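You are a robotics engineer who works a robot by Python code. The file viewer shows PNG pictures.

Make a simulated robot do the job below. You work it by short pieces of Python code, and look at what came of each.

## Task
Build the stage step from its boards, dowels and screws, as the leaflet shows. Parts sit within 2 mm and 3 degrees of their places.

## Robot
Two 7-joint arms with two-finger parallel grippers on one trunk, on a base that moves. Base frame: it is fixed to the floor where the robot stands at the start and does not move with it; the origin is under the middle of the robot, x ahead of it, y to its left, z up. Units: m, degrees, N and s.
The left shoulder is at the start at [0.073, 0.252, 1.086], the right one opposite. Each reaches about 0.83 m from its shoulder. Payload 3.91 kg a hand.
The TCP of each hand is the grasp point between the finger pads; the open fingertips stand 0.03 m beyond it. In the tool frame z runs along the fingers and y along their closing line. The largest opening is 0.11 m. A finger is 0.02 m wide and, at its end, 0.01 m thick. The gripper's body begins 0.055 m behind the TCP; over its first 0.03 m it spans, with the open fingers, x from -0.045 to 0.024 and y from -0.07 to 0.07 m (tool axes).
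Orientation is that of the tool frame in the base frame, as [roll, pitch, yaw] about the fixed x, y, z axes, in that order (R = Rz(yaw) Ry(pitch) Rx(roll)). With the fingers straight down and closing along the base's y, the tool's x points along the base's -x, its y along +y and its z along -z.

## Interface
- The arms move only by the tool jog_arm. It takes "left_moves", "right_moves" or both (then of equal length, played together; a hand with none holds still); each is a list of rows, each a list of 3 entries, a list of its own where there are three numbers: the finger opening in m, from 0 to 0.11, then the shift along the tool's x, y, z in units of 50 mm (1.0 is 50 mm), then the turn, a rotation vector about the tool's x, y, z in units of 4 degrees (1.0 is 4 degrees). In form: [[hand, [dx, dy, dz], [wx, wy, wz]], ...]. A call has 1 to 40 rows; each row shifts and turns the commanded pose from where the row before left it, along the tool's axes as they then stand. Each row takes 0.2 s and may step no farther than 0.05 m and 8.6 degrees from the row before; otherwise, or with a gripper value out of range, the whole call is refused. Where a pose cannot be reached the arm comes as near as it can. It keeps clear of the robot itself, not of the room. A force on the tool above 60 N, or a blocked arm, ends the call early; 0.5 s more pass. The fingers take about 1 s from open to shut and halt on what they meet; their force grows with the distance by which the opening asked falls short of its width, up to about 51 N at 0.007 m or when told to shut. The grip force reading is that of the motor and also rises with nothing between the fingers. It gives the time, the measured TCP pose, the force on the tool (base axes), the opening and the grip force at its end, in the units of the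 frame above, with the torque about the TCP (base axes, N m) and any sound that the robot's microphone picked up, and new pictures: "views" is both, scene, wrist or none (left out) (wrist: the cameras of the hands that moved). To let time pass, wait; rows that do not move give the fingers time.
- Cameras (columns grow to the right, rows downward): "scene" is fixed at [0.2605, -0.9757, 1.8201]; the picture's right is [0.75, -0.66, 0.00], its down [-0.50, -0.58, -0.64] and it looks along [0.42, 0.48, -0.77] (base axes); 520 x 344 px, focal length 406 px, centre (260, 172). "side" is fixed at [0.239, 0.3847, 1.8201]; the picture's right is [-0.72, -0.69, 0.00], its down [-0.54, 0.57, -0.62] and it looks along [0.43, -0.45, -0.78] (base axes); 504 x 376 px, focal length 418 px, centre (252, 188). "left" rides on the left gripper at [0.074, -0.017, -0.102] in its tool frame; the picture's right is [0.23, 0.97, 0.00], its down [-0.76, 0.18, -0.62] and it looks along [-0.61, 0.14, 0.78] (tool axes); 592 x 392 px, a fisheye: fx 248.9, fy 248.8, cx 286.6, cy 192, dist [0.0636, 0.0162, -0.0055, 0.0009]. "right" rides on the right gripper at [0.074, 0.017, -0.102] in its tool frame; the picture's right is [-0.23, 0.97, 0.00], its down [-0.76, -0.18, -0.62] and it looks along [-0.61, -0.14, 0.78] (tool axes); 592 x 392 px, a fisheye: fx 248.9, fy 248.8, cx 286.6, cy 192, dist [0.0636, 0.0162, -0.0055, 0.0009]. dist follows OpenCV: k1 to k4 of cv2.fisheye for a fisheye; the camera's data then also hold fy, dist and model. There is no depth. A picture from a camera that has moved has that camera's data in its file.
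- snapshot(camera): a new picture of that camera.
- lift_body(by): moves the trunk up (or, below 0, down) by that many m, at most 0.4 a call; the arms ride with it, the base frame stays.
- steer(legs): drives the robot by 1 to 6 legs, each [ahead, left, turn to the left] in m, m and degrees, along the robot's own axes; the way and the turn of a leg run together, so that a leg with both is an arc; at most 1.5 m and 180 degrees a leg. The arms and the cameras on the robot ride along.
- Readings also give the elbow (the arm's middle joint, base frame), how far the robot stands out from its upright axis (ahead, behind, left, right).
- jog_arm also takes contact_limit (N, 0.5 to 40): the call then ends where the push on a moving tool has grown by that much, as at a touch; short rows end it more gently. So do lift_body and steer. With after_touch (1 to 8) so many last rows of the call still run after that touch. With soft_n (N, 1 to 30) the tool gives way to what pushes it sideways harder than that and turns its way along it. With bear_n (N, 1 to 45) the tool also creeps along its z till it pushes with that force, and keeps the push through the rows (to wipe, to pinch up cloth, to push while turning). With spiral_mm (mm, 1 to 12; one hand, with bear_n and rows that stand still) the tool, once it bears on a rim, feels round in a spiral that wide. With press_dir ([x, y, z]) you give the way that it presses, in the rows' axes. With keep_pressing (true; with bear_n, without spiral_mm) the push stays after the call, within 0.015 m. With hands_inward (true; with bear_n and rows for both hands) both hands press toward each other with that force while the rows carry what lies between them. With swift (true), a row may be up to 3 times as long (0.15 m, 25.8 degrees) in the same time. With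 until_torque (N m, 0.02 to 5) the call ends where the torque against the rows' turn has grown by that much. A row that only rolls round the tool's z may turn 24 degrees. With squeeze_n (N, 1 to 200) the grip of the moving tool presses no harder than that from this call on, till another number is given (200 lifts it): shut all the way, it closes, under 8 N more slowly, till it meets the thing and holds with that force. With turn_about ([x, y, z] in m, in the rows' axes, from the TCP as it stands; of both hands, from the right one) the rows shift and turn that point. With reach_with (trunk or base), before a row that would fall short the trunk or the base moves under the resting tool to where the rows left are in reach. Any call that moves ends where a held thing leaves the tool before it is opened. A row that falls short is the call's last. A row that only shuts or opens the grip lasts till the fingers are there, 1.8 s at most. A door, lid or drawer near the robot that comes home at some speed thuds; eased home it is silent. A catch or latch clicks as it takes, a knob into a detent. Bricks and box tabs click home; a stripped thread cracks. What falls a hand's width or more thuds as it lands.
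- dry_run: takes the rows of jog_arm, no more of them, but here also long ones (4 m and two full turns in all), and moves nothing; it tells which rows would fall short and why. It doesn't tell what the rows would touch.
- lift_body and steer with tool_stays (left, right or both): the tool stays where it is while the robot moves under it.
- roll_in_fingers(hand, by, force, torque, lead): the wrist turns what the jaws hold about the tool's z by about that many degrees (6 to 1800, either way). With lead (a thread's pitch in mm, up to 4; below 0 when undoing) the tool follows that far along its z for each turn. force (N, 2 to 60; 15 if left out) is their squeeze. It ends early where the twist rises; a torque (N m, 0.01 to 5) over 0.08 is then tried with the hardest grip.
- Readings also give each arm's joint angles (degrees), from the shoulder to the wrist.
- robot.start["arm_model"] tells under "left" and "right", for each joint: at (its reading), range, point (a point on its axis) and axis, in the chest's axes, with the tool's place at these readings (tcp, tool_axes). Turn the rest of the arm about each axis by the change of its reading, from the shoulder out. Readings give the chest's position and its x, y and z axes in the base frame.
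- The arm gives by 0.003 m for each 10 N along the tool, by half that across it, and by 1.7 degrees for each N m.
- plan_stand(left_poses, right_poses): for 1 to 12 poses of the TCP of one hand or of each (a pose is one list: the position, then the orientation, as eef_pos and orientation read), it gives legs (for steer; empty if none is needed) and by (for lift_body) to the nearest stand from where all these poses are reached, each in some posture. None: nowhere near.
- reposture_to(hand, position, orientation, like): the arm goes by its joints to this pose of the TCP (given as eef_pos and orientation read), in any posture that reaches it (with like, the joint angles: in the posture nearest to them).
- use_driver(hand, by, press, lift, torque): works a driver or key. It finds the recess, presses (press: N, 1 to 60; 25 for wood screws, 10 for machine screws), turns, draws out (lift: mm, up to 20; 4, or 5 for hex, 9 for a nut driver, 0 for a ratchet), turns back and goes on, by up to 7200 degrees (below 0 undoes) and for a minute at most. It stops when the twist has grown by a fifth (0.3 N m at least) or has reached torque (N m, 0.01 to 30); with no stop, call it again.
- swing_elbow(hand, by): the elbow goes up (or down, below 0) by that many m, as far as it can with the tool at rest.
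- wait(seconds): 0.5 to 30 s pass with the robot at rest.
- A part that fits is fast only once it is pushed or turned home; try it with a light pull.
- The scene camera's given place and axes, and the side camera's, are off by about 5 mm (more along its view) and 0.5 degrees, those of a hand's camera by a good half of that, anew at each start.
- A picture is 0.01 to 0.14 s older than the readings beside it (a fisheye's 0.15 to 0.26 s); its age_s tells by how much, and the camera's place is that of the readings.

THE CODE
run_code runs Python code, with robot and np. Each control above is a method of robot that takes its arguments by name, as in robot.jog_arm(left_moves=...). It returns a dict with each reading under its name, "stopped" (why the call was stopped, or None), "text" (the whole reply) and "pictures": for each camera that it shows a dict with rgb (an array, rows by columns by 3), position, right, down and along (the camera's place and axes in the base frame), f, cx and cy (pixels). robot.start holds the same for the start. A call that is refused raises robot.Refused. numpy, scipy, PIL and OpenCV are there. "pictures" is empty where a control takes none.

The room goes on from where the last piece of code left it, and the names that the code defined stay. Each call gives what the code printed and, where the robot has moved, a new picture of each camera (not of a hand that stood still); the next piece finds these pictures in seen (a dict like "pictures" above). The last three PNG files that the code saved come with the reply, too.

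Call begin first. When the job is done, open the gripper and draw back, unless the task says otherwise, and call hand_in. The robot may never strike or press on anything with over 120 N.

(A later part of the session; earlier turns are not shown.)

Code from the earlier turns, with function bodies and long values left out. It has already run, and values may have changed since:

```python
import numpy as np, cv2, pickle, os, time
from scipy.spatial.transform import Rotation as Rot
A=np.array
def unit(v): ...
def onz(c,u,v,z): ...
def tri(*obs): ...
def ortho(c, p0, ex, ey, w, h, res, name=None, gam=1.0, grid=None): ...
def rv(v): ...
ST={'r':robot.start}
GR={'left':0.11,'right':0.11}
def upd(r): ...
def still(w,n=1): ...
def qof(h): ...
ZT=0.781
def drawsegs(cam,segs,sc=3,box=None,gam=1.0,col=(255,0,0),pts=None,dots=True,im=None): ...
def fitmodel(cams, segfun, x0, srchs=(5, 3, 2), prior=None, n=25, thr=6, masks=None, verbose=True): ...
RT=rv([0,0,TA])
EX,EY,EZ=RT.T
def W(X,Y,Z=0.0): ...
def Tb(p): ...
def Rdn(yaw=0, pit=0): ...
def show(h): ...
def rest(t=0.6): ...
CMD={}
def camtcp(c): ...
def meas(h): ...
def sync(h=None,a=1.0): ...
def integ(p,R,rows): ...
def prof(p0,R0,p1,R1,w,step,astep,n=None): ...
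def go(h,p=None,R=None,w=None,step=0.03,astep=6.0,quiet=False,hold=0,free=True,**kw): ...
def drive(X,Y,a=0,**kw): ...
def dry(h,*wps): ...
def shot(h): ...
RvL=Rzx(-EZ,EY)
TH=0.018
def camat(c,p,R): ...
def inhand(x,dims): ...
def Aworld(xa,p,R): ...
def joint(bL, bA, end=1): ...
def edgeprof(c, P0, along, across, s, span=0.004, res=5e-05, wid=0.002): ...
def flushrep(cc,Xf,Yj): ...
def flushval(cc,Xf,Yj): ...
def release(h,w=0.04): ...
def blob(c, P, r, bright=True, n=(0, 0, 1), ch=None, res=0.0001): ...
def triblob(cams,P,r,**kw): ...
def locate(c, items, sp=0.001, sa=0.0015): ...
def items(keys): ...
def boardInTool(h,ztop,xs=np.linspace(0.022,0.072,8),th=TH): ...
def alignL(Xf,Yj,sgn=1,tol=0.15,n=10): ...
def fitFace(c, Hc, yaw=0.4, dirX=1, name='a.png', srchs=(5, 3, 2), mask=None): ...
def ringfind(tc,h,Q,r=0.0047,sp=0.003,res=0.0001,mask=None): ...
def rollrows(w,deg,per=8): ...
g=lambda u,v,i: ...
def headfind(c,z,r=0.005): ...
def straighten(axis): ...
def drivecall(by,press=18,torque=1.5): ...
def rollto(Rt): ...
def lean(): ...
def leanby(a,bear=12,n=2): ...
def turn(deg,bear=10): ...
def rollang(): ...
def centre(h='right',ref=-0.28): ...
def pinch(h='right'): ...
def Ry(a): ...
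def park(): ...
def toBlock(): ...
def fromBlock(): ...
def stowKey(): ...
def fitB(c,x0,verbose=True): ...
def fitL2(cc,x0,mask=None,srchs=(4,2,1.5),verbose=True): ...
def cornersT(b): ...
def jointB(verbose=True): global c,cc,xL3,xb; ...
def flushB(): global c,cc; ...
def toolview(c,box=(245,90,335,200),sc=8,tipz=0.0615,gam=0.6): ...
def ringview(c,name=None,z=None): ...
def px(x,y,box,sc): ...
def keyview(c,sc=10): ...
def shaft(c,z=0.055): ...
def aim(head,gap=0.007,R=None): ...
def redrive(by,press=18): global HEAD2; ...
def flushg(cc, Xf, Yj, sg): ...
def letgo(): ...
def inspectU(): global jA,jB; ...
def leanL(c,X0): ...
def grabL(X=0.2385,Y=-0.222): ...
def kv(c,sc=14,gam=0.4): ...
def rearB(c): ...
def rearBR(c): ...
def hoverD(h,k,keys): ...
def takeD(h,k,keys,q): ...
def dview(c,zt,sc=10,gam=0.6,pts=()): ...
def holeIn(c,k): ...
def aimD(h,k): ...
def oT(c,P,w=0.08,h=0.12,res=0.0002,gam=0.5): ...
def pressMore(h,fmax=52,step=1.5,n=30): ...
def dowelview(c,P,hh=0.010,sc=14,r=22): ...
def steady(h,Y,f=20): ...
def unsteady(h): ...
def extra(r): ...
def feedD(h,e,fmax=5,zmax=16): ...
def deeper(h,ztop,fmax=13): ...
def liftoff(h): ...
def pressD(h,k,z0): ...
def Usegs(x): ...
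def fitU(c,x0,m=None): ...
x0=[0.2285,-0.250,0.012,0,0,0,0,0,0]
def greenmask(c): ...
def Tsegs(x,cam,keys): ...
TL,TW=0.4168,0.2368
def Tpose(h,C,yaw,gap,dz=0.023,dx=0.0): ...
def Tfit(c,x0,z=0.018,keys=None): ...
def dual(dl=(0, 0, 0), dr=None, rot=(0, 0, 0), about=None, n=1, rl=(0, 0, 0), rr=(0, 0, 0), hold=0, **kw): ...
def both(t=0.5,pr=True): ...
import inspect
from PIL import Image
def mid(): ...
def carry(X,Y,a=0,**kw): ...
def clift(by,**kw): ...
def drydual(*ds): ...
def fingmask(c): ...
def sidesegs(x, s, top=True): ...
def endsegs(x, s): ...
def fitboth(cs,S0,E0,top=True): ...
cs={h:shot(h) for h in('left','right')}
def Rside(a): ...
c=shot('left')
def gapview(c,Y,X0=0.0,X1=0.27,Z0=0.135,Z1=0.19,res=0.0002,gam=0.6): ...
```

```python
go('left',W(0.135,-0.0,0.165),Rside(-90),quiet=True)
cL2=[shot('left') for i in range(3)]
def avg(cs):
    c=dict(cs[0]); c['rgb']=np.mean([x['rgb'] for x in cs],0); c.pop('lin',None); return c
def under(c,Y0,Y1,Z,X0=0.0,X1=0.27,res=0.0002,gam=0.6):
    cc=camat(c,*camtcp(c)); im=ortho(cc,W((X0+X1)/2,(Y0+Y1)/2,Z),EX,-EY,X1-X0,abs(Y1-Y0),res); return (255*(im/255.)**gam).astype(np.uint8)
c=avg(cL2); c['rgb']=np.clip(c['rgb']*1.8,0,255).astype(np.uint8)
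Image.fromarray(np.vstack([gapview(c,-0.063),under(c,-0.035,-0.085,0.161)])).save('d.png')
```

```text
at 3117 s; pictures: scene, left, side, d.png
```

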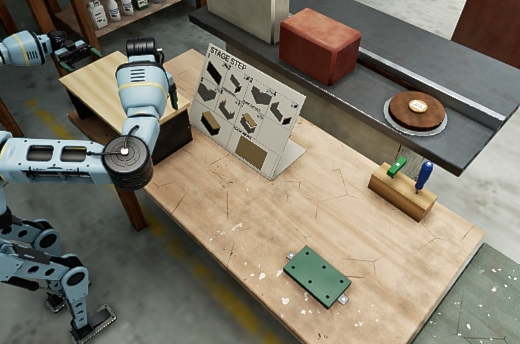

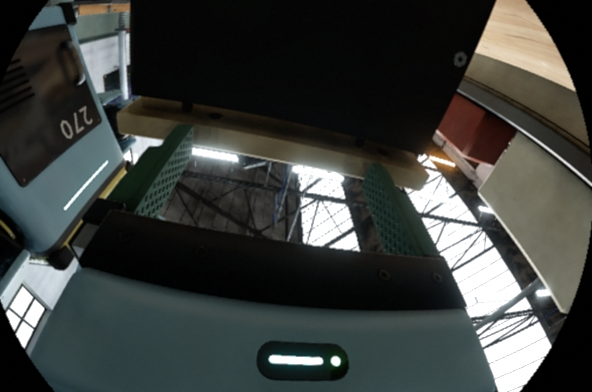

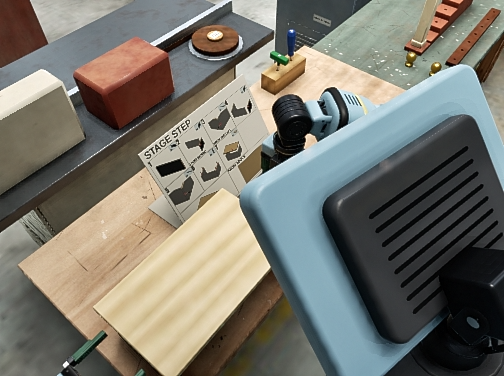

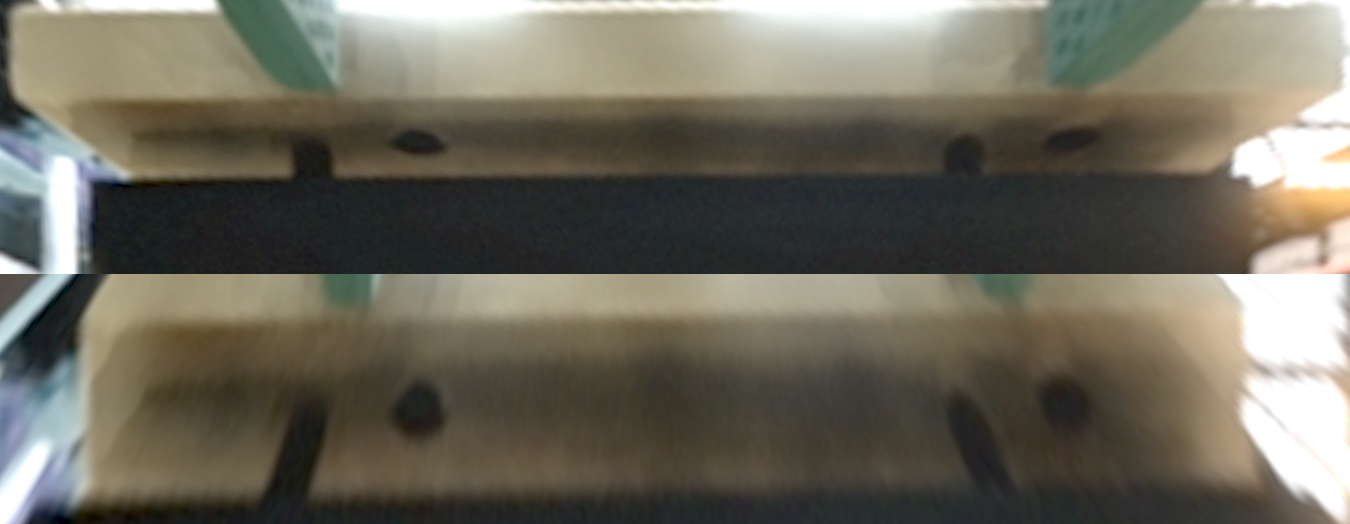

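```python
go('left',W(0.13,0.05,0.19),Rside(-90),quiet=True)
go('left',W(0.13,0.08,0.25),Rside(-45),quiet=True)
go('left',W(0.13,0.0,0.28),RvL,w=0.10,quiet=True)
CT=W(0.135,-0.2535,0)
def Lpose(h,C,th,z,gap=0.0):
    # th: turn of the pair; left hand at polar angle 90+th, right at -90+th
    ph=(90 if h=='left' else -90)+th; r=TW/2+0.010+gap
    return C+RT@A([r*np.cos(np.radians(ph)),r*np.sin(np.radians(ph)),z]),Rdn(ph-180)
def pathrows(h,wps,n=1):
    p0,R0=CMD[h]; rows=[]
    for p,R in wps: rows+=prof(p0,R0,p,R,GR[h],1,1,n); p0,R0=p,R
    return rows
ths=[0,30,60,90,75,60,45,30,15,0,-15,-30,-45,-60,-75,-90]
print(robot.dry_run(**{h+'_moves':pathrows(h,[Lpose(h,CT,t,0.27 if i<3 else 0.22) for i,t in enumerate(ths)]) for h in('left','right')})['text'])
print(ST['r']['text'])
```

```text
left hand would fall short: row 16 (row 16: the arm is stretched; short by 0.022 m and 10.0 degrees; the last pose is in reach with the trunk moved by -0.05 m; with reach_with the robot looks for a place from which the rows are in reach)
right hand would fall short: row 4, 5 (row 4: the arm is stretched; short by 0.027 m and 10.0 degrees; another posture of the arm reaches the last pose; with reach_with the robot looks for a place from which the rows are in reach)
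clock: 3122.4
left_eef_pos: [0.6031, 0.4047, 1.0621]
left_orientation: [179.9, -0.2, 93.9]
left_ft_force: [-0.3, -1.6, -0.3]
left_torque: [0.02, 0.0, 0.0]
left_gripper_width: 0.1
left_finger_force: 0.0
left_joint angles: [99.2, 44.5, -69.4, 95.9, 84.5, -104.7, -41.0]
left_elbow: [0.3726, 0.5953, 1.1779]
right_eef_pos: [0.6172, -0.1222, 1.0552]
right_orientation: [-179.5, 0.5, -85.2]
right_ft_force: [0.3, -0.4, 0.5]
right_torque: [0.01, -0.01, -0.02]
right_gripper_width: 0.0999
right_finger_force: 0.0
right_joint angles: [96.0, 48.5, -66.7, 102.6, 84.7, -104.5, -38.8]
right_elbow: [0.4253, -0.3541, 1.1661]
left joints allow a turn about the tool's z of: [130.0, -210.0]
trunk travel left (down, up): [-0.464, 0.05]
robot x, y, heading: [0.1145, 0.1052, 4.1]
stands out: [0.578, 0.28, 0.542, 0.56]
chest position: [0.1324, 0.1097, 1.2136]
chest axes: [[0.9463, 0.0704, -0.3155], [-0.0743, 0.9972, -0.0002], [0.3146, 0.0236, 0.9489]]
stops so far: 1, the hardest at 79 N
at 3122 s; pictures: scene, left, side
```

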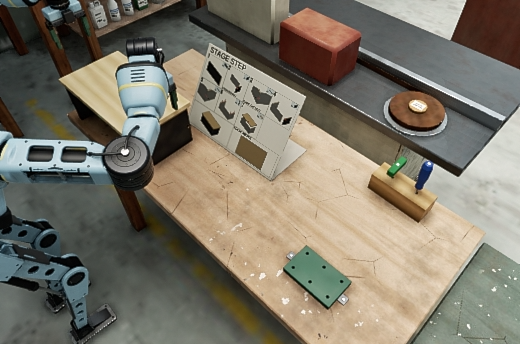

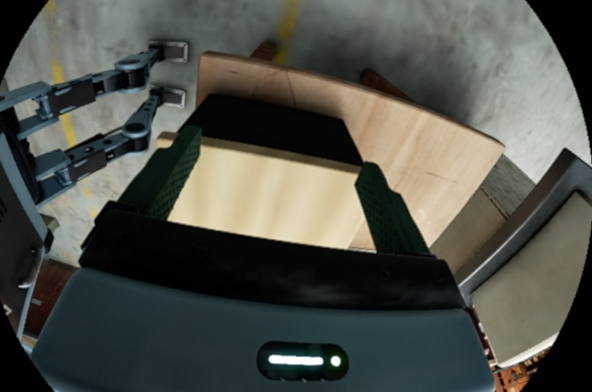

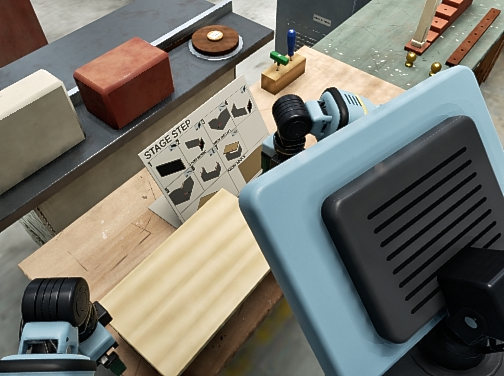

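```python
drive(-0.305,-0.2535,0)
print(robot.dry_run(**{h+'_moves':pathrows(h,[Lpose(h,CT,t,0.27 if i<3 else 0.22) for i,t in enumerate(ths)]) for h in('left','right')})['text'])
show('left');show('right'); print(ST['r']['stands out'])
```

```text
base [-0.3134 -0.2535  0.2508] None
every row is in reach
left T [202.1   8.8 280.6] z [ 0.002  0.002 -1.   ] y [ 1.    -0.003  0.002] F [ 0.1 -0.4 -0.3] M [-0.   -0.05  0.  ] w 0.1 g 0.1 q [99, 44, -69, 96, 84, -105, -41]
right T [ 177.1 -517.6  274.8] z [ 0.009  0.009 -1.   ] y [-1.    -0.011 -0.009] F [-0.9 -0.2  0.7] M [0.   0.   0.03] w 0.0999 g 0.1 q [96, 48, -67, 103, 85, -104, -39]
[0.578, 0.28, 0.542, 0.56]
at 3124 s; pictures: scene, right, left, side
```

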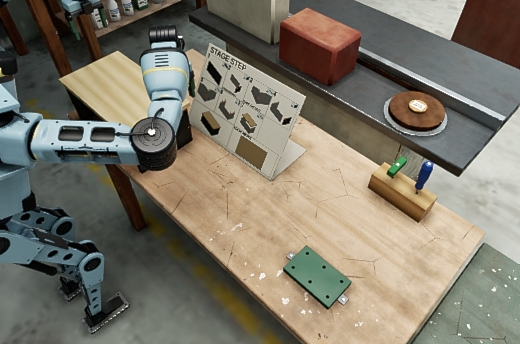

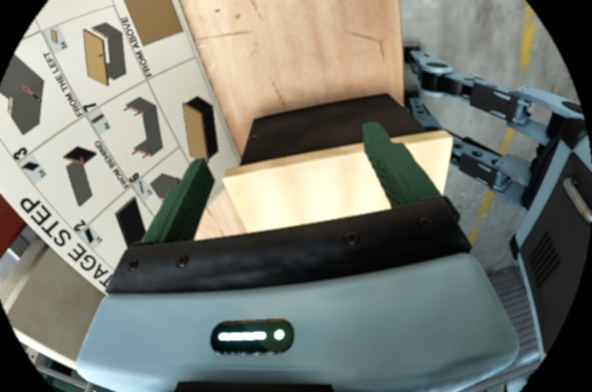

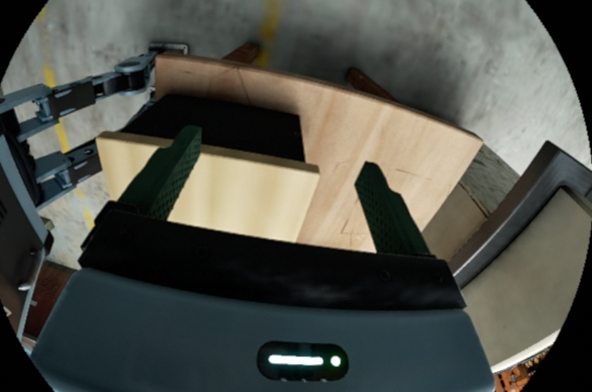

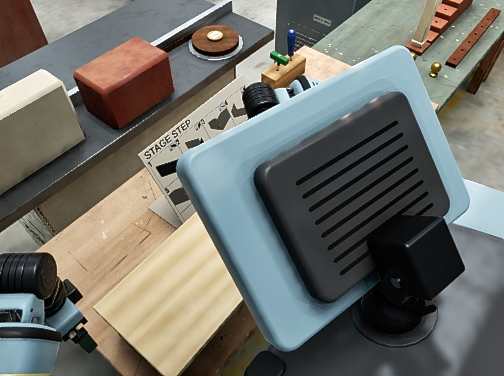

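```python
def dualto(wl,wr,n=1,hold=0,**kw):
    rows={'left':pathrows('left',wl,n)+still(GR['left'],hold),'right':pathrows('right',wr,n)+still(GR['right'],hold)}
    r=upd(robot.jog_arm(left_moves=rows['left'],right_moves=rows['right'],views='none',**kw)); extra(r)
    if r['stopped'] or 'out of reach' in r['text']: print('STOP',r['stopped']); sync()
    else:
        for h in rows: CMD[h]=integ(*CMD[h],rows[h])
    return r
def state():
    rest(0.5); pl,pr=[meas(h)[0] for h in('left','right')]; d=RT.T@(pl-pr)
    print('mid',np.round(Tb((pl+pr)/2)*1000,1),'dist %.1f dz %.1f th %.1f'%(np.linalg.norm(d[:2])*1e3,d[2]*1e3,np.degrees(np.arctan2(-d[0],d[1]))),np.round(qof('left')).astype(int).tolist(),np.round(qof('right')).astype(int).tolist(),'chest',np.round(Tb(A(ST['r']['chest position'])),3))
dualto([Lpose('left',CT,0,0.25)],[Lpose('right',CT,0,0.25)],n=8); state()
for k in range(3):
    dual(rot=(0,0,-30),n=8); state()
cE={h:shot(h) for h in('left','right')}
```

```text
mid [ 134.  -252.8  250.3] dist 255.5 dz -0.9 th 0.1 [99, 33, -76, 108, 85, -101, -16] [97, 33, -74, 109, 84, -102, -16] chest [-0.289 -0.251  0.434]
mid [ 134.8 -252.8  250.2] dist 255.8 dz -1.5 th -30.1 [101, 26, -77, 92, 83, -100, -56] [99, 34, -77, 121, 87, -100, 26] chest [-0.289 -0.251  0.434]
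mid [ 135.1 -253.3  251.3] dist 253.7 dz -0.9 th -60.5 [103, 14, -79, 73, 82, -98, -92] [102, 26, -81, 125, 89, -98, 69] chest [-0.289 -0.251  0.434]
mid [ 133.8 -253.6  250.8] dist 255.5 dz -1.3 th -91.2 [105, 2, -82, 58, 83, -96, -125] [102, 14, -82, 120, 88, -98, 106] chest [-0.289 -0.25   0.433]
at 3136 s; pictures: scene, right, left, side
```

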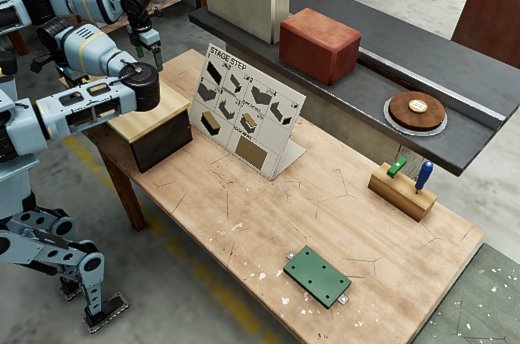

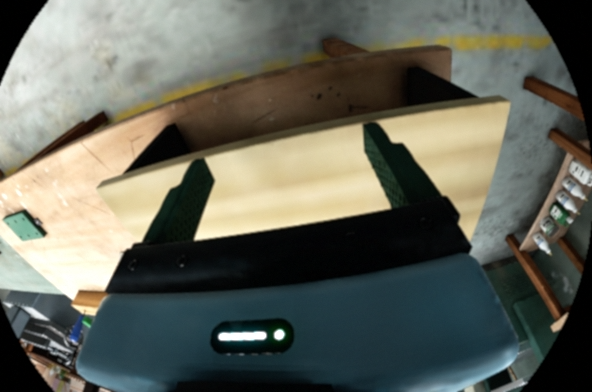

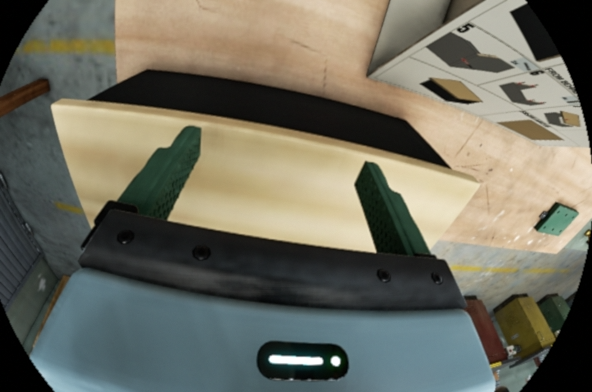

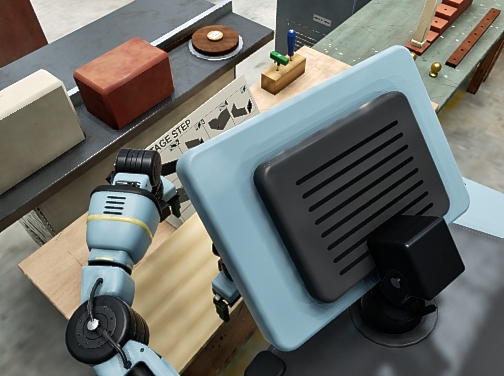

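```python
for k in range(3):
    dual(rot=(0,0,30),n=8); state()
cM={h:shot(h) for h in('left','right')}
ims=[]
for h in cM:
    cc=camat(cM[h],*camtcp(cM[h])); th=np.radians(np.arange(120,241,6)); P=[CT+RT@A([0.24*np.cos(t),0.24*np.sin(t),0.21]) for t in th]
    sg=[(W(X,-0.40,0.21),W(X,-0.1,0.21)) for X in(-0.15,-0.20)]
    ims.append(drawsegs(cc,sg,2,None,gam=0.7,pts=P))
Image.fromarray(np.vstack(ims)).save('d.png')
for k in range(3):
    dual(rot=(0,0,30),n=8); state()
cS={h:shot(h) for h in('left','right')}
```

```text
mid [ 134.9 -253.4  250.7] dist 253.3 dz -2.9 th -60.0 [103, 14, -79, 74, 82, -98, -92] [102, 26, -81, 125, 89, -99, 69] chest [-0.289 -0.25   0.433]
mid [ 133.9 -253.3  250.4] dist 254.9 dz -0.9 th -29.8 [101, 26, -77, 92, 83, -100, -55] [102, 34, -80, 121, 88, -98, 27] chest [-0.289 -0.25   0.433]
mid [ 134.4 -253.3  249.5] dist 253.4 dz -0.9 th 0.6 [99, 33, -76, 109, 85, -101, -16] [102, 34, -80, 108, 87, -98, -16] chest [-0.289 -0.252  0.432]
mid [ 135.  -251.7  249.4] dist 255.2 dz -0.7 th 31.3 [100, 33, -78, 121, 87, -100, 27] [104, 26, -82, 91, 86, -96, -56] chest [-0.289 -0.251  0.434]
mid [ 134.5 -252.3  249.9] dist 256.9 dz -2.3 th 61.2 [100, 25, -80, 125, 88, -100, 70] [105, 15, -82, 73, 85, -96, -92] chest [-0.289 -0.251  0.433]
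mid [ 134.1 -252.3  250.8] dist 259.8 dz -0.6 th 90.8 [104, 13, -83, 120, 89, -97, 106] [107, 2, -84, 58, 85, -94, -125] chest [-0.289 -0.25   0.434]
at 3153 s; pictures: scene, right, left, side, d.png
```

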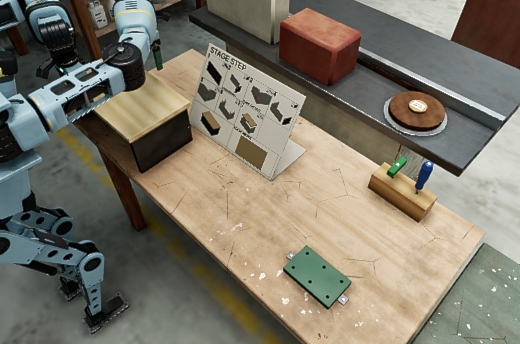

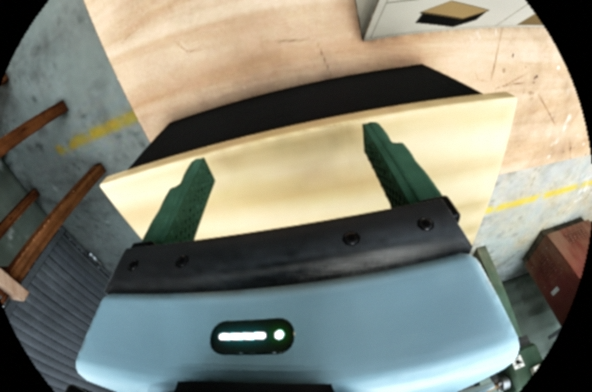

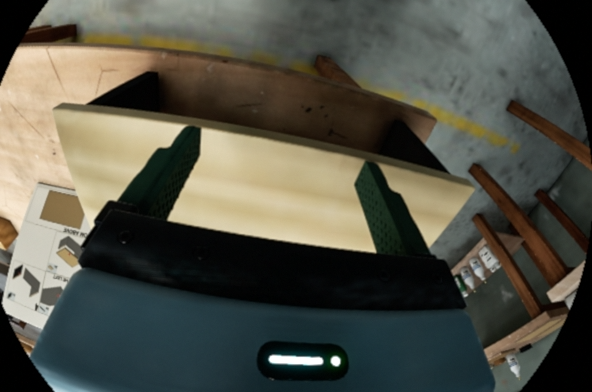

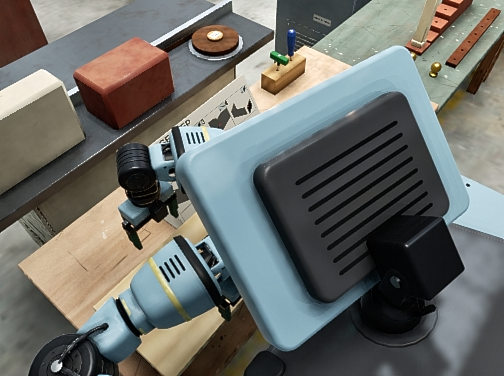

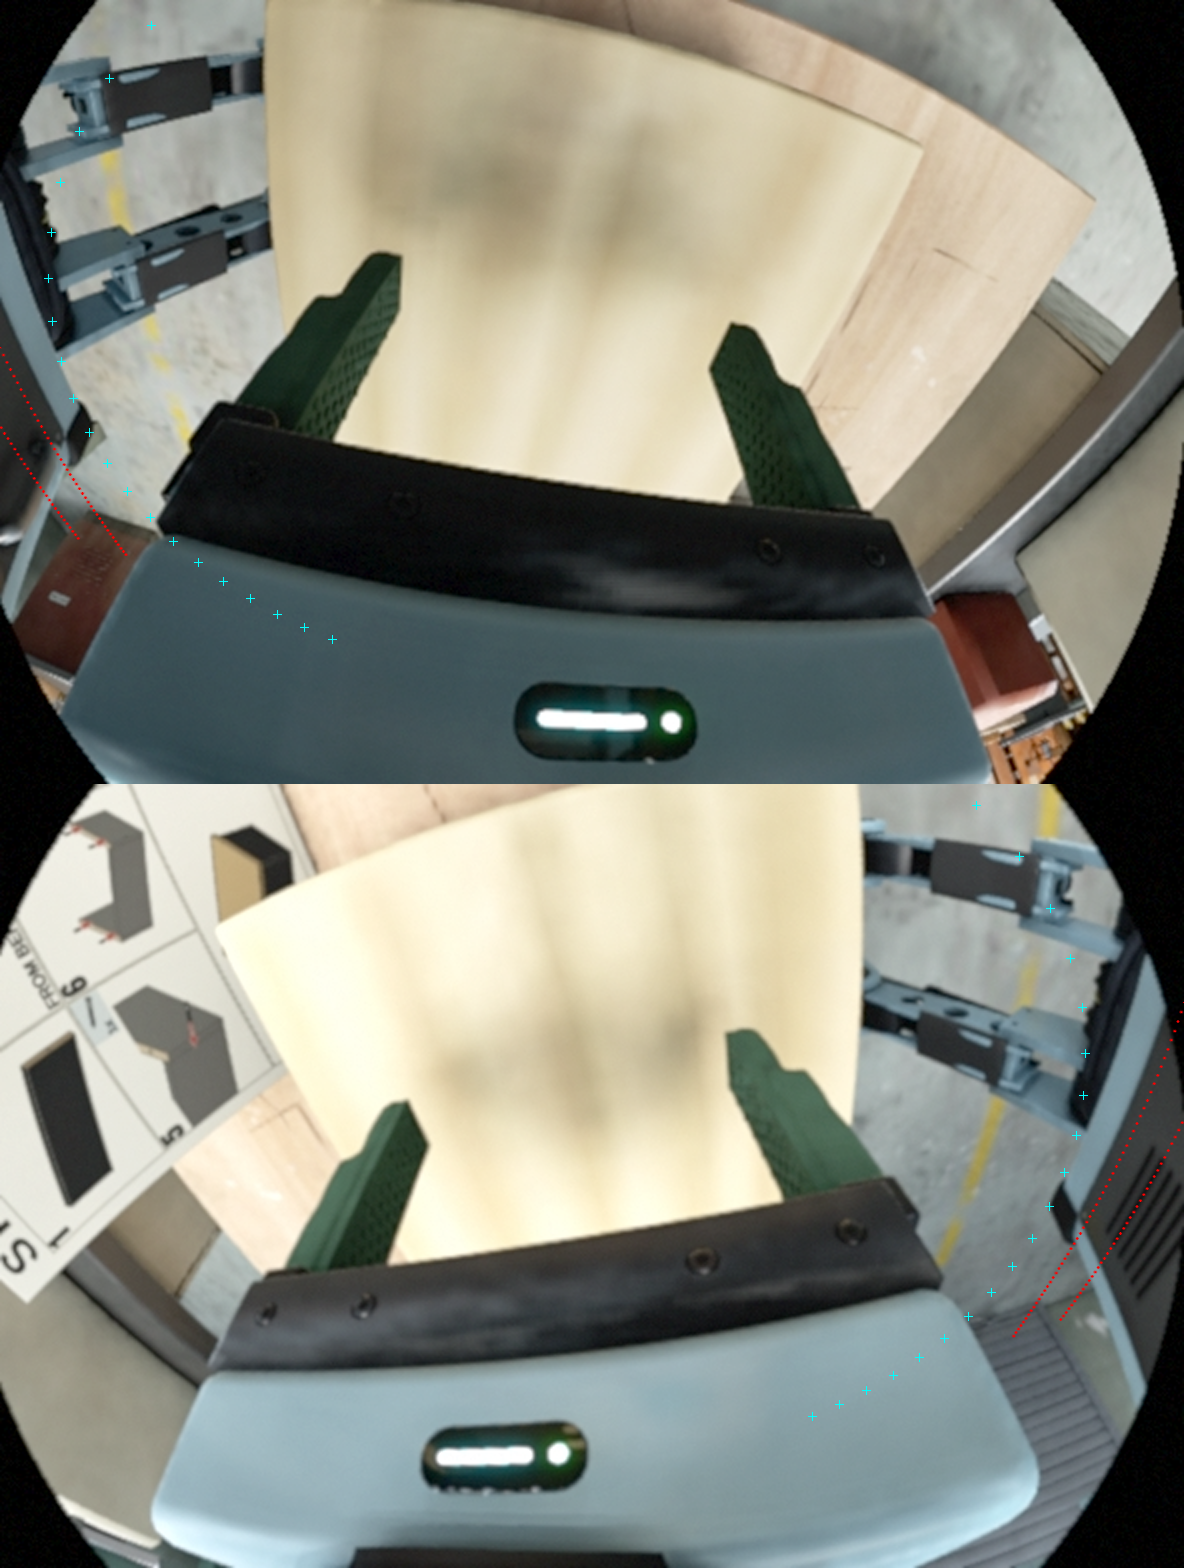

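```python
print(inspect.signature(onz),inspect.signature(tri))
for h,uv in(('left',(45,217)),('right',(528,213))):
    cc=camat(cM[h],*camtcp(cM[h]))
    print(h,[np.round(Tb(onz(cc,uv,ZT+Z)),3).tolist() for Z in(0.25,0.2,0.15,0.1)])
def Tsegs(x):
    R=RT@Rot.from_rotvec([x[4],x[5],x[2]]).as_matrix(); O=W(x[0],x[1],x[3]); P=[O+R@A([i*(TW+0.0006)/2,j*(TL+0.0006)/2,0]) for i,j in((-1,-1),(-1,1),(1,1),(1,-1))]; return P,R
def Tsil(x,cam,k=None):
    P,R=Tsegs(x); up_=R[:,2]*TH; o={}; Cn=np.mean(P,0)
    for i in range(4):
        a,b=P[i],P[(i+1)%4]; n=unit((a+b)/2-Cn); vis=(cam['position']-a)@n>0
        if vis:
            o[i]=(a,b); o[('v',i)]=(a,a+up_); o[('w',i)]=(b,b+up_)
        else: o[i]=(a+up_,b+up_)
    return o
def fitT(cl,x0,prior=(1,1,1,0.001,0.002,0.002),draw=False):
    cams=[camat(c,*camtcp(c)) for c in cl]; ms=[]
    for c in cl: m=fingmask(c); m[205:]=False; ms.append(m)
    x,ob=fitmodel(cams,Tsil,x0,(5,3,1.5),n=100,thr=4,masks=ms,prior=list(prior),verbose=False)
    print('T',np.round(x[[0,1,3]]*1000,1),np.round(np.degrees(x[[2,4,5]]),2))
    if draw: Image.fromarray(np.vstack([drawsegs(cc,list(Tsil(x,cc).values()),2,(0,40,592,240),gam=0.8) for cc in cams])).save('d.png')
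    return x
x0=A([0.135,-0.2535,0.011,0.161,0,0])
al=[cE['left'],cE['right'],cS['left'],cS['right']]
for c in al: fitT([c],x0)
xT=fitT(al,x0,draw=True)
```

```text
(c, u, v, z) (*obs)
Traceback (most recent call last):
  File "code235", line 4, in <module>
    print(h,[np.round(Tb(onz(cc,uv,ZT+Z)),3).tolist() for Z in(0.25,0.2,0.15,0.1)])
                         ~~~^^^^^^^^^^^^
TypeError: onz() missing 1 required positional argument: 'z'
at 3153 s; pictures: none, as the robot has not moved
```

```python
for h,uv in(('left',(45,217)),('right',(528,213))):
    cc=camat(cM[h],*camtcp(cM[h]))
    print(h,[np.round(Tb(onz(cc,*uv,ZT+Z)),3).tolist() for Z in(0.25,0.2,0.15,0.1)])
def Tsegs(x):
    R=RT@Rot.from_rotvec([x[4],x[5],x[2]]).as_matrix(); O=W(x[0],x[1],x[3]); P=[O+R@A([i*(TW+0.0006)/2,j*(TL+0.0006)/2,0]) for i,j in((-1,-1),(-1,1),(1,1),(1,-1))]; return P,R
def Tsil(x,cam,k=None):
    P,R=Tsegs(x); up_=R[:,2]*TH; o={}; Cn=np.mean(P,0)
    for i in range(4):
        a,b=P[i],P[(i+1)%4]; n=unit((a+b)/2-Cn); vis=(cam['position']-a)@n>0
        if vis:
            o[i]=(a,b); o[('v',i)]=(a,a+up_); o[('w',i)]=(b,b+up_)
        else: o[i]=(a+up_,b+up_)
    return o
def fitT(cl,x0,prior=(1,1,1,0.001,0.002,0.002),draw=False):
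    cams=[camat(c,*camtcp(c)) for c in cl]; ms=[]
    for c in cl: m=fingmask(c); m[205:]=False; ms.append(m)
    x,ob=fitmodel(cams,Tsil,x0,(5,3,1.5),n=100,thr=4,masks=ms,prior=list(prior),verbose=False)
    print('T',np.round(x[[0,1,3]]*1000,1),np.round(np.degrees(x[[2,4,5]]),2))
    if draw: Image.fromarray(np.vstack([drawsegs(cc,list(Tsil(x,cc).values()),2,(0,40,592,240),gam=0.8) for cc in cams])).save('d.png')
    return x
x0=A([0.135,-0.2535,0.011,0.161,0,0])
al=[cE['left'],cE['right'],cS['left'],cS['right']]
for c in al: fitT([c],x0)
xT=fitT(al,x0,draw=True)
```

```text
left [[-0.042, -0.198, 0.25], [-0.121, -0.27, 0.2], [-0.199, -0.342, 0.15], [-0.278, -0.415, 0.1]]
right [[-0.051, -0.304, 0.25], [-0.129, -0.234, 0.2], [-0.207, -0.164, 0.15], [-0.284, -0.094, 0.1]]
Traceback (most recent call last):
  File "code236", line 23, in <module>
    for c in al: fitT([c],x0)
                 ~~~~^^^^^^^^
  File "code236", line 17, in fitT
    x,ob=fitmodel(cams,Tsil,x0,(5,3,1.5),n=100,thr=4,masks=ms,prior=list(prior),verbose=False)
         ~~~~~~~~^^^^^^^^^^^^^^^^^^^^^^^^^^^^^^^^^^^^^^^^^^^^^^^^^^^^^^^^^^^^^^^^^^^^^^^^^^^^^
KeyError: ('v', 2)
at 3153 s; pictures: none, as the robot has not moved
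```

```python
def Tsil(x,cam,k=None):
    P,R=Tsegs(x); up_=R[:,2]*TH; o={}; Cn=np.mean(P,0)
    for i in range(4):
        a,b=P[i],P[(i+1)%4]; n=unit((a+b)/2-Cn); vis=(cam['position']-a)@n>0
        if vis or k=='all':
            o[('l',i)]=(a,b); o[('v',i)]=(a,a+up_); o[('w',i)]=(b,b+up_)
        if not vis or k=='all': o[('u',i)]=(a+up_,b+up_)
    return o
for c in al: fitT([c],x0)
xT=fitT(al,x0,draw=True)
```

```text
T [ 143.  -204.7  161. ] [ 4.96 -0.03 -0.01]
T [ 142.3 -272.3  155.9] [ 0.48 -0.   -3.73]
T [ 143.  -271.   146.5] [ 0.66  0.05 -0.61]
T [ 137.4 -246.   160.4] [ 1.93 -2.81 -1.38]
T [ 136.7 -256.1  161. ] [ 0.45  0.4  -0.33]
at 3153 s; pictures: d.png
```

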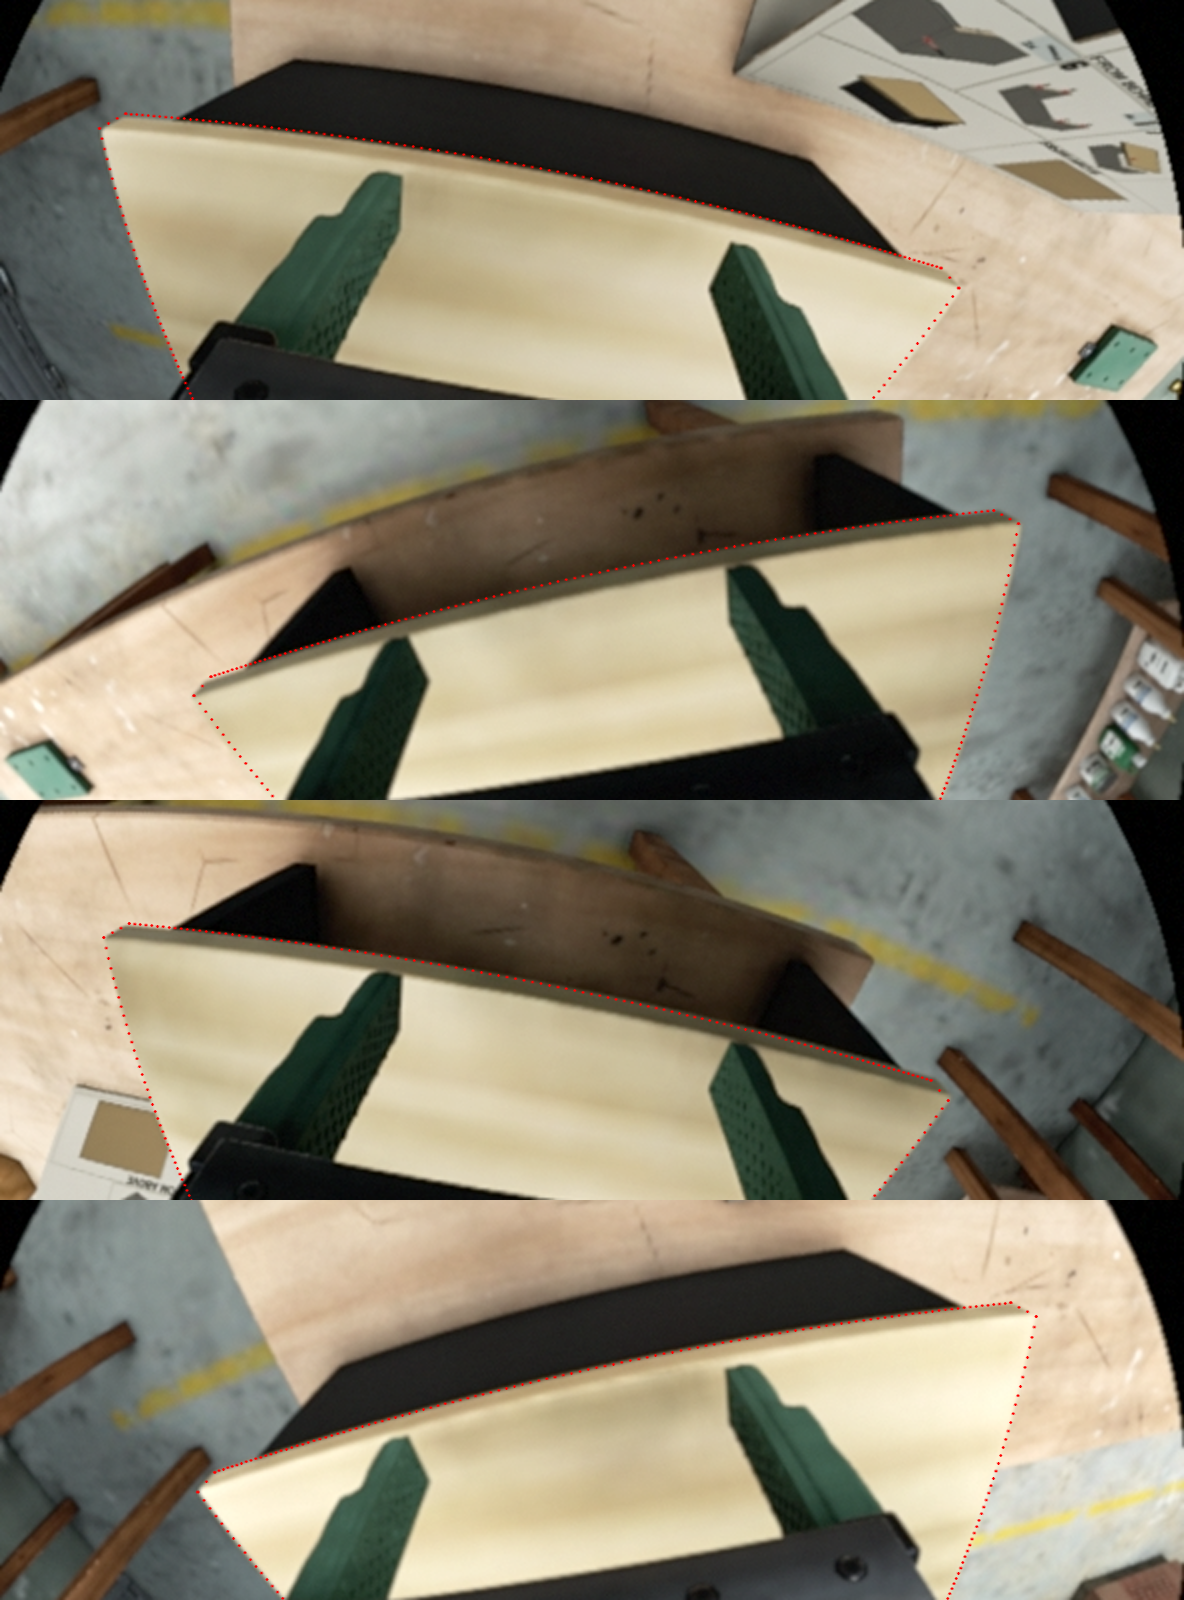

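```python
sync()
CT=W(xT[0],xT[1],0); yT=np.degrees(xT[2])
dualto([Lpose('left',CT,90+yT,0.245,0.012)],[Lpose('right',CT,90+yT,0.245,0.012)],n=3); sync()
dualto([Lpose('left',CT,90+yT,0.215,0.008)],[Lpose('right',CT,90+yT,0.215,0.008)],n=4); state(); both()
dualto([Lpose('left',CT,90+yT,0.186,0.006)],[Lpose('right',CT,90+yT,0.186,0.006)],n=6,contact_limit=6); state(); both()
sync()
cl=[shot('left'),shot('right')]; xT2=fitT(cl,xT,draw=True); show('left'); show('right')
```

```text
mid [ 136.9 -254.9  215.1] dist 273.1 dz -0.5 th 90.1 [100, 13, -87, 120, 84, -95, 107] [104, 2, -84, 55, 83, -91, -127] chest [-0.289 -0.25   0.434]
L [   0.9 -256.4  215. ] [ 0.1  0.1 -1.3] [ 0.    0.03 -0.03] | R [ 271.8 -253.8  214.7] [-0.3  0.3  0.1] [-0.04  0.03  0.04]
mid [ 136.6 -256.2  185.9] dist 267.6 dz 0.0 th 90.3 [98, 13, -90, 119, 80, -92, 106] [101, 2, -85, 56, 81, -89, -127] chest [-0.289 -0.25   0.434]
L [   1.8 -257.2  185. ] [-0.2  0.7  0.3] [-0.01  0.    0.04] | R [ 269.7 -255.4  185.9] [ 0.8 -0.2  0.9] [-0.01  0.01  0.02]
T [ 136.5 -255.1  163. ] [ 0.53  0.31 -0.16]
left T [   1.8 -257.2  185. ] z [-0.002 -0.    -1.   ] y [-0.013  1.    -0.   ] F [ 0.3 -0.4  0.4] M [-0.04 -0.04  0.02] w 0.1 g 0.1 q [98, 13, -90, 119, 80, -92, 106]
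right T [ 269.7 -255.4  186. ] z [ 0.003  0.004 -1.   ] y [ 0.01  -1.    -0.003] F [ 0.8  0.  -0.8] M [-0.03  0.   -0.02] w 0.0999 g 0.1 q [101, 2, -85, 56, 81, -89, -127]
at 3160 s; pictures: scene, right, left, side, d.png
```

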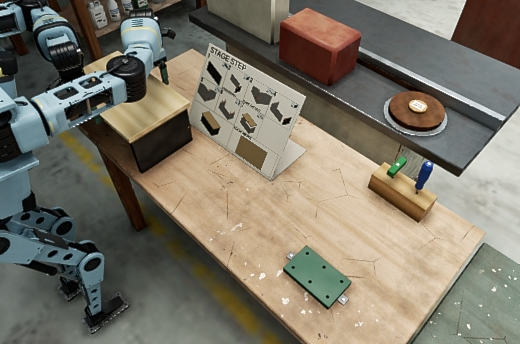

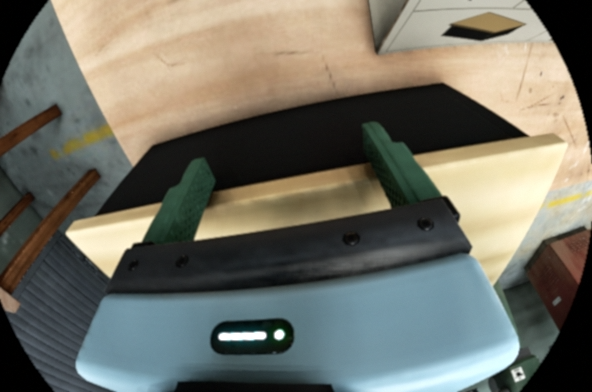

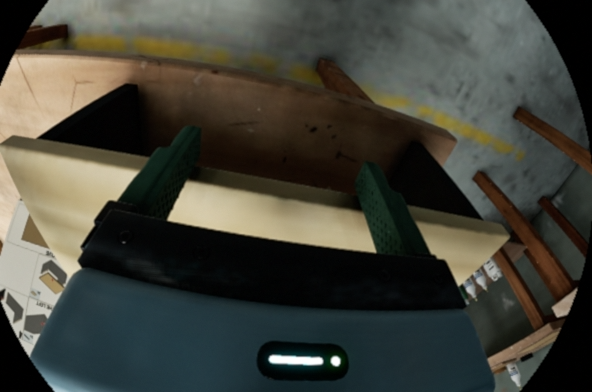

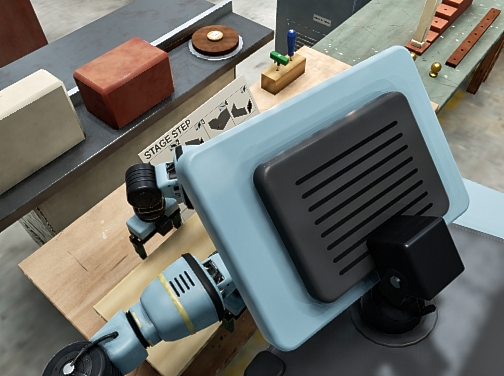

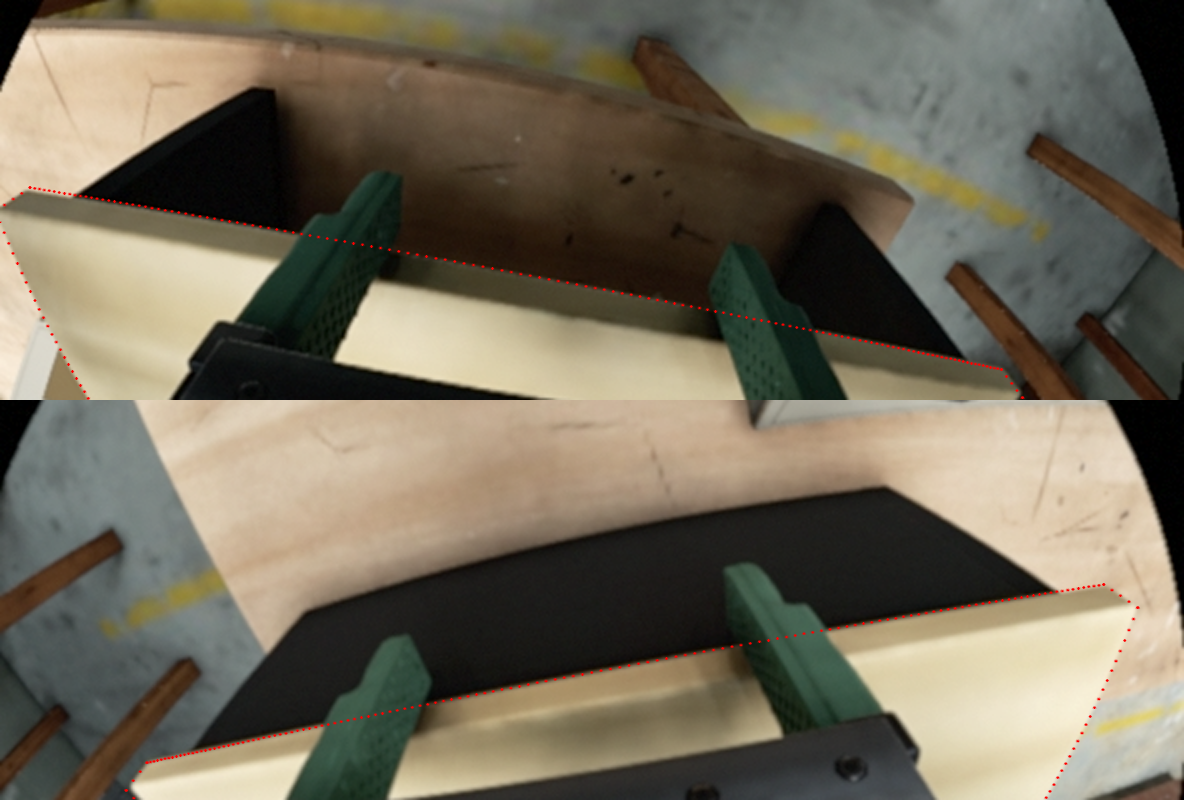

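```python
ax=A([np.cos(np.radians(yT)),np.sin(np.radians(yT)),0])
dual(dl=ax*5,dr=-ax*3.5,n=3); o=both()
for i in range(12):
    fl,fr=-o['left'][0]@ax,o['right'][0]@ax
    if min(fl,fr)>30: break
    e=np.clip((fl-fr)*0.15,-0.6,0.6); t=0.15 if min(fl,fr)>3 else 0
    dual(dl=ax*(1.5-e),dr=-ax*(1.5+e),rl=(0,-t,0),rr=(0,t,0),n=1); o=both()
show('left'); show('right')
```

```text
L [   6.  -257.2  184.2] [-4.2 -0.1 -0.4] [-0.04  0.03 -0.02] | R [ 265.  -255.   185.6] [ 0.5  0.7 -0.3] [-0.03  0.01  0.  ]
L [   6.2 -257.3  184.1] [-7.9 -0.4  1.2] [-0.05  0.07  0.12] | R [ 265.1 -255.2  185.7] [ 7.5 -0.3 -0.2] [-0.03 -0.03  0.11]
L [   6.5 -255.6  184. ] [-12.3   0.3   2.6] [-0.16  0.11  0.03] | R [ 266.2 -254.9  185.7] [11.8  2.2 -1.9] [ 0.08 -0.09  0.05]
L [   6.5 -255.7  184. ] [-16.1   1.2  -1.1] [-0.3   0.18  0.  ] | R [ 265.8 -255.5  184.8] [16.5  0.4 -3.7] [-0.06 -0.15 -0.02]
L [   6.4 -255.8  183.9] [-20.1   2.5  -2.1] [-0.35  0.2   0.12] | R [ 265.7 -255.7  184.9] [20.2  1.3 -3.3] [ 0.16 -0.2  -0.05]
L [   6.3 -255.8  183.8] [-23.5   1.7  -1.1] [-0.47  0.16  0.01] | R [ 265.6 -255.7  184.9] [22.8  1.5 -2.4] [ 0.21 -0.22 -0.03]
L [   6.3 -255.6  183.8] [-27.8  -1.   -0.1] [-0.14  0.22  0.04] | R [ 265.4 -255.9  184.9] [27.5  1.1 -2.2] [-0.02 -0.22 -0.04]
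L [   6.4 -256.1  183.8] [-34.1   0.5   1.8] [-0.01  0.22  0.05] | R [ 264.8 -259.1  186.1] [35.2  2.6 -3.8] [-0.05 -0.34 -0.05]
left T [   6.4 -256.1  183.8] z [-0.012 -0.002 -1.   ] y [-0.001  1.    -0.002] F [-34.1   0.5   1.8] M [-0.01  0.22  0.05] w 0.1 g 0.1 q [98, 13, -90, 118, 80, -92, 104]
right T [ 264.8 -259.1  186.1] z [ 0.016  0.    -1.   ] y [ 0.001 -1.     0.   ] F [35.2  2.6 -3.8] M [-0.05 -0.34 -0.05] w 0.1 g 0.1 q [101, 4, -87, 59, 82, -88, -125]
at 3168 s; pictures: scene, right, left, side
```

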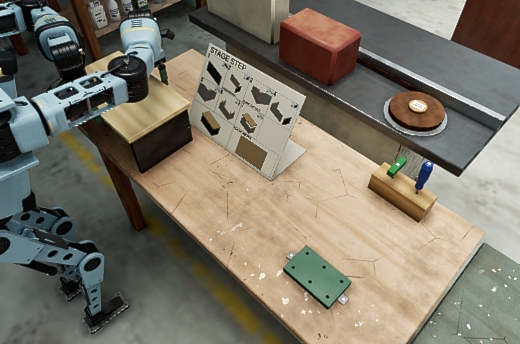

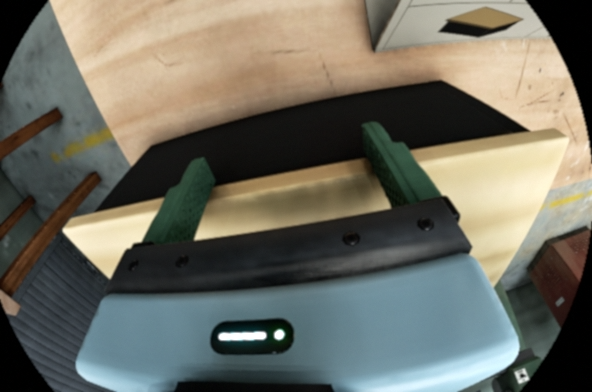

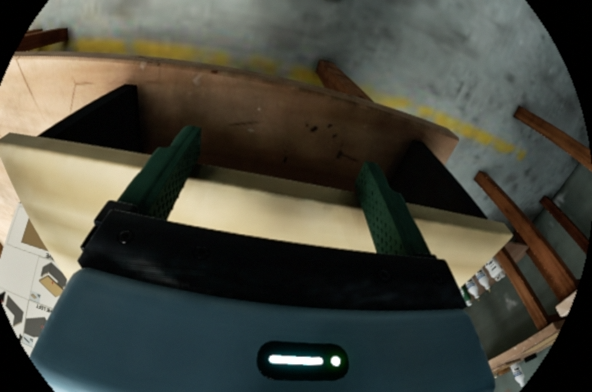

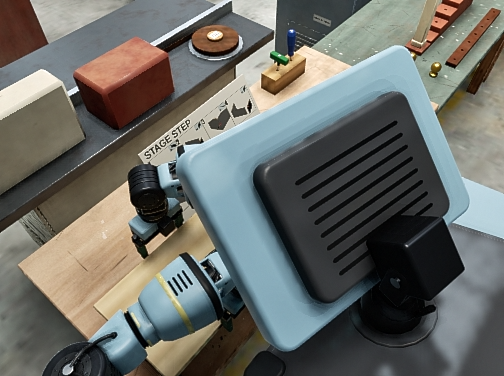

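```python
dual(dl=(0,0,4),n=2); both()
dual(dl=(0,0,6),n=3); both()
dual(dl=(0,0,16),n=4); both(3)
def axis(): 
    d=RT.T@(CMD['right'][0]-CMD['left'][0]); d[2]=0; return unit(d)
def keep(F=33,tol=3):
    o=both(); a=axis(); f=(-o['left'][0]@a+o['right'][0]@a)/2
    if abs(f-F)>tol:
        e=np.clip((F-f)/3.0,-2,2); dual(dl=a*e,dr=-a*e,n=1); o=both(pr=False); f2=(-o['left'][0]@a+o['right'][0]@a)/2; print('   squeeze %.1f -> %.1f'%(f,f2)); f=f2
    return f,o['left'][0][2]+o['right'][0][2]
for k in range(2):
    r=dual(rot=(0,0,-15),n=7); print(keep())
state()
```

```text
L [   5.5 -255.9  184.6] [-34.1  -0.7  -5.3] [-0.01  0.3  -0.06] | R [ 265.5 -258.1  188.4] [32.3  1.4 -5.7] [ 0.04 -0.36 -0.17]
L [   5.6 -256.7  190.4] [-33.4  -0.9  -5.8] [-0.07  0.35 -0.07] | R [ 264.9 -258.1  194.4] [32.8  0.8 -5. ] [ 0.05 -0.34 -0.09]
L [   5.9 -255.6  207.6] [-31.8  -0.6  -5.2] [-0.04  0.32 -0.1 ] | R [ 266.6 -258.6  210.2] [32.2  0.4 -6.4] [ 0.05 -0.31 -0.14]
L [  12.  -223.4  206.8] [-28.9   7.2  -5.6] [ 0.    0.28 -0.07] | R [ 262.1 -291.2  208.7] [27.9 -8.6 -4.5] [-0.01 -0.33  0.03]
   squeeze 29.5 -> 31.6
(np.float64(31.645395453471053), np.float64(-11.8))
L [  24.  -192.2  205.8] [-27.2  15.3  -5.5] [ 0.16  0.2  -0.12] | R [ 248.8 -321.9  209.6] [ 28.1 -16.   -5. ] [-0.18 -0.26  0.09]
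(np.float64(31.758996062000033), np.float64(-10.5))
mid [ 137.5 -257.8  207.8] dist 260.5 dz -1.6 th 59.8 [100, 25, -88, 124, 84, -93, 68] [102, 16, -85, 74, 82, -92, -92] chest [-0.288 -0.251  0.433]
at 3181 s; pictures: scene, right, left, side
```

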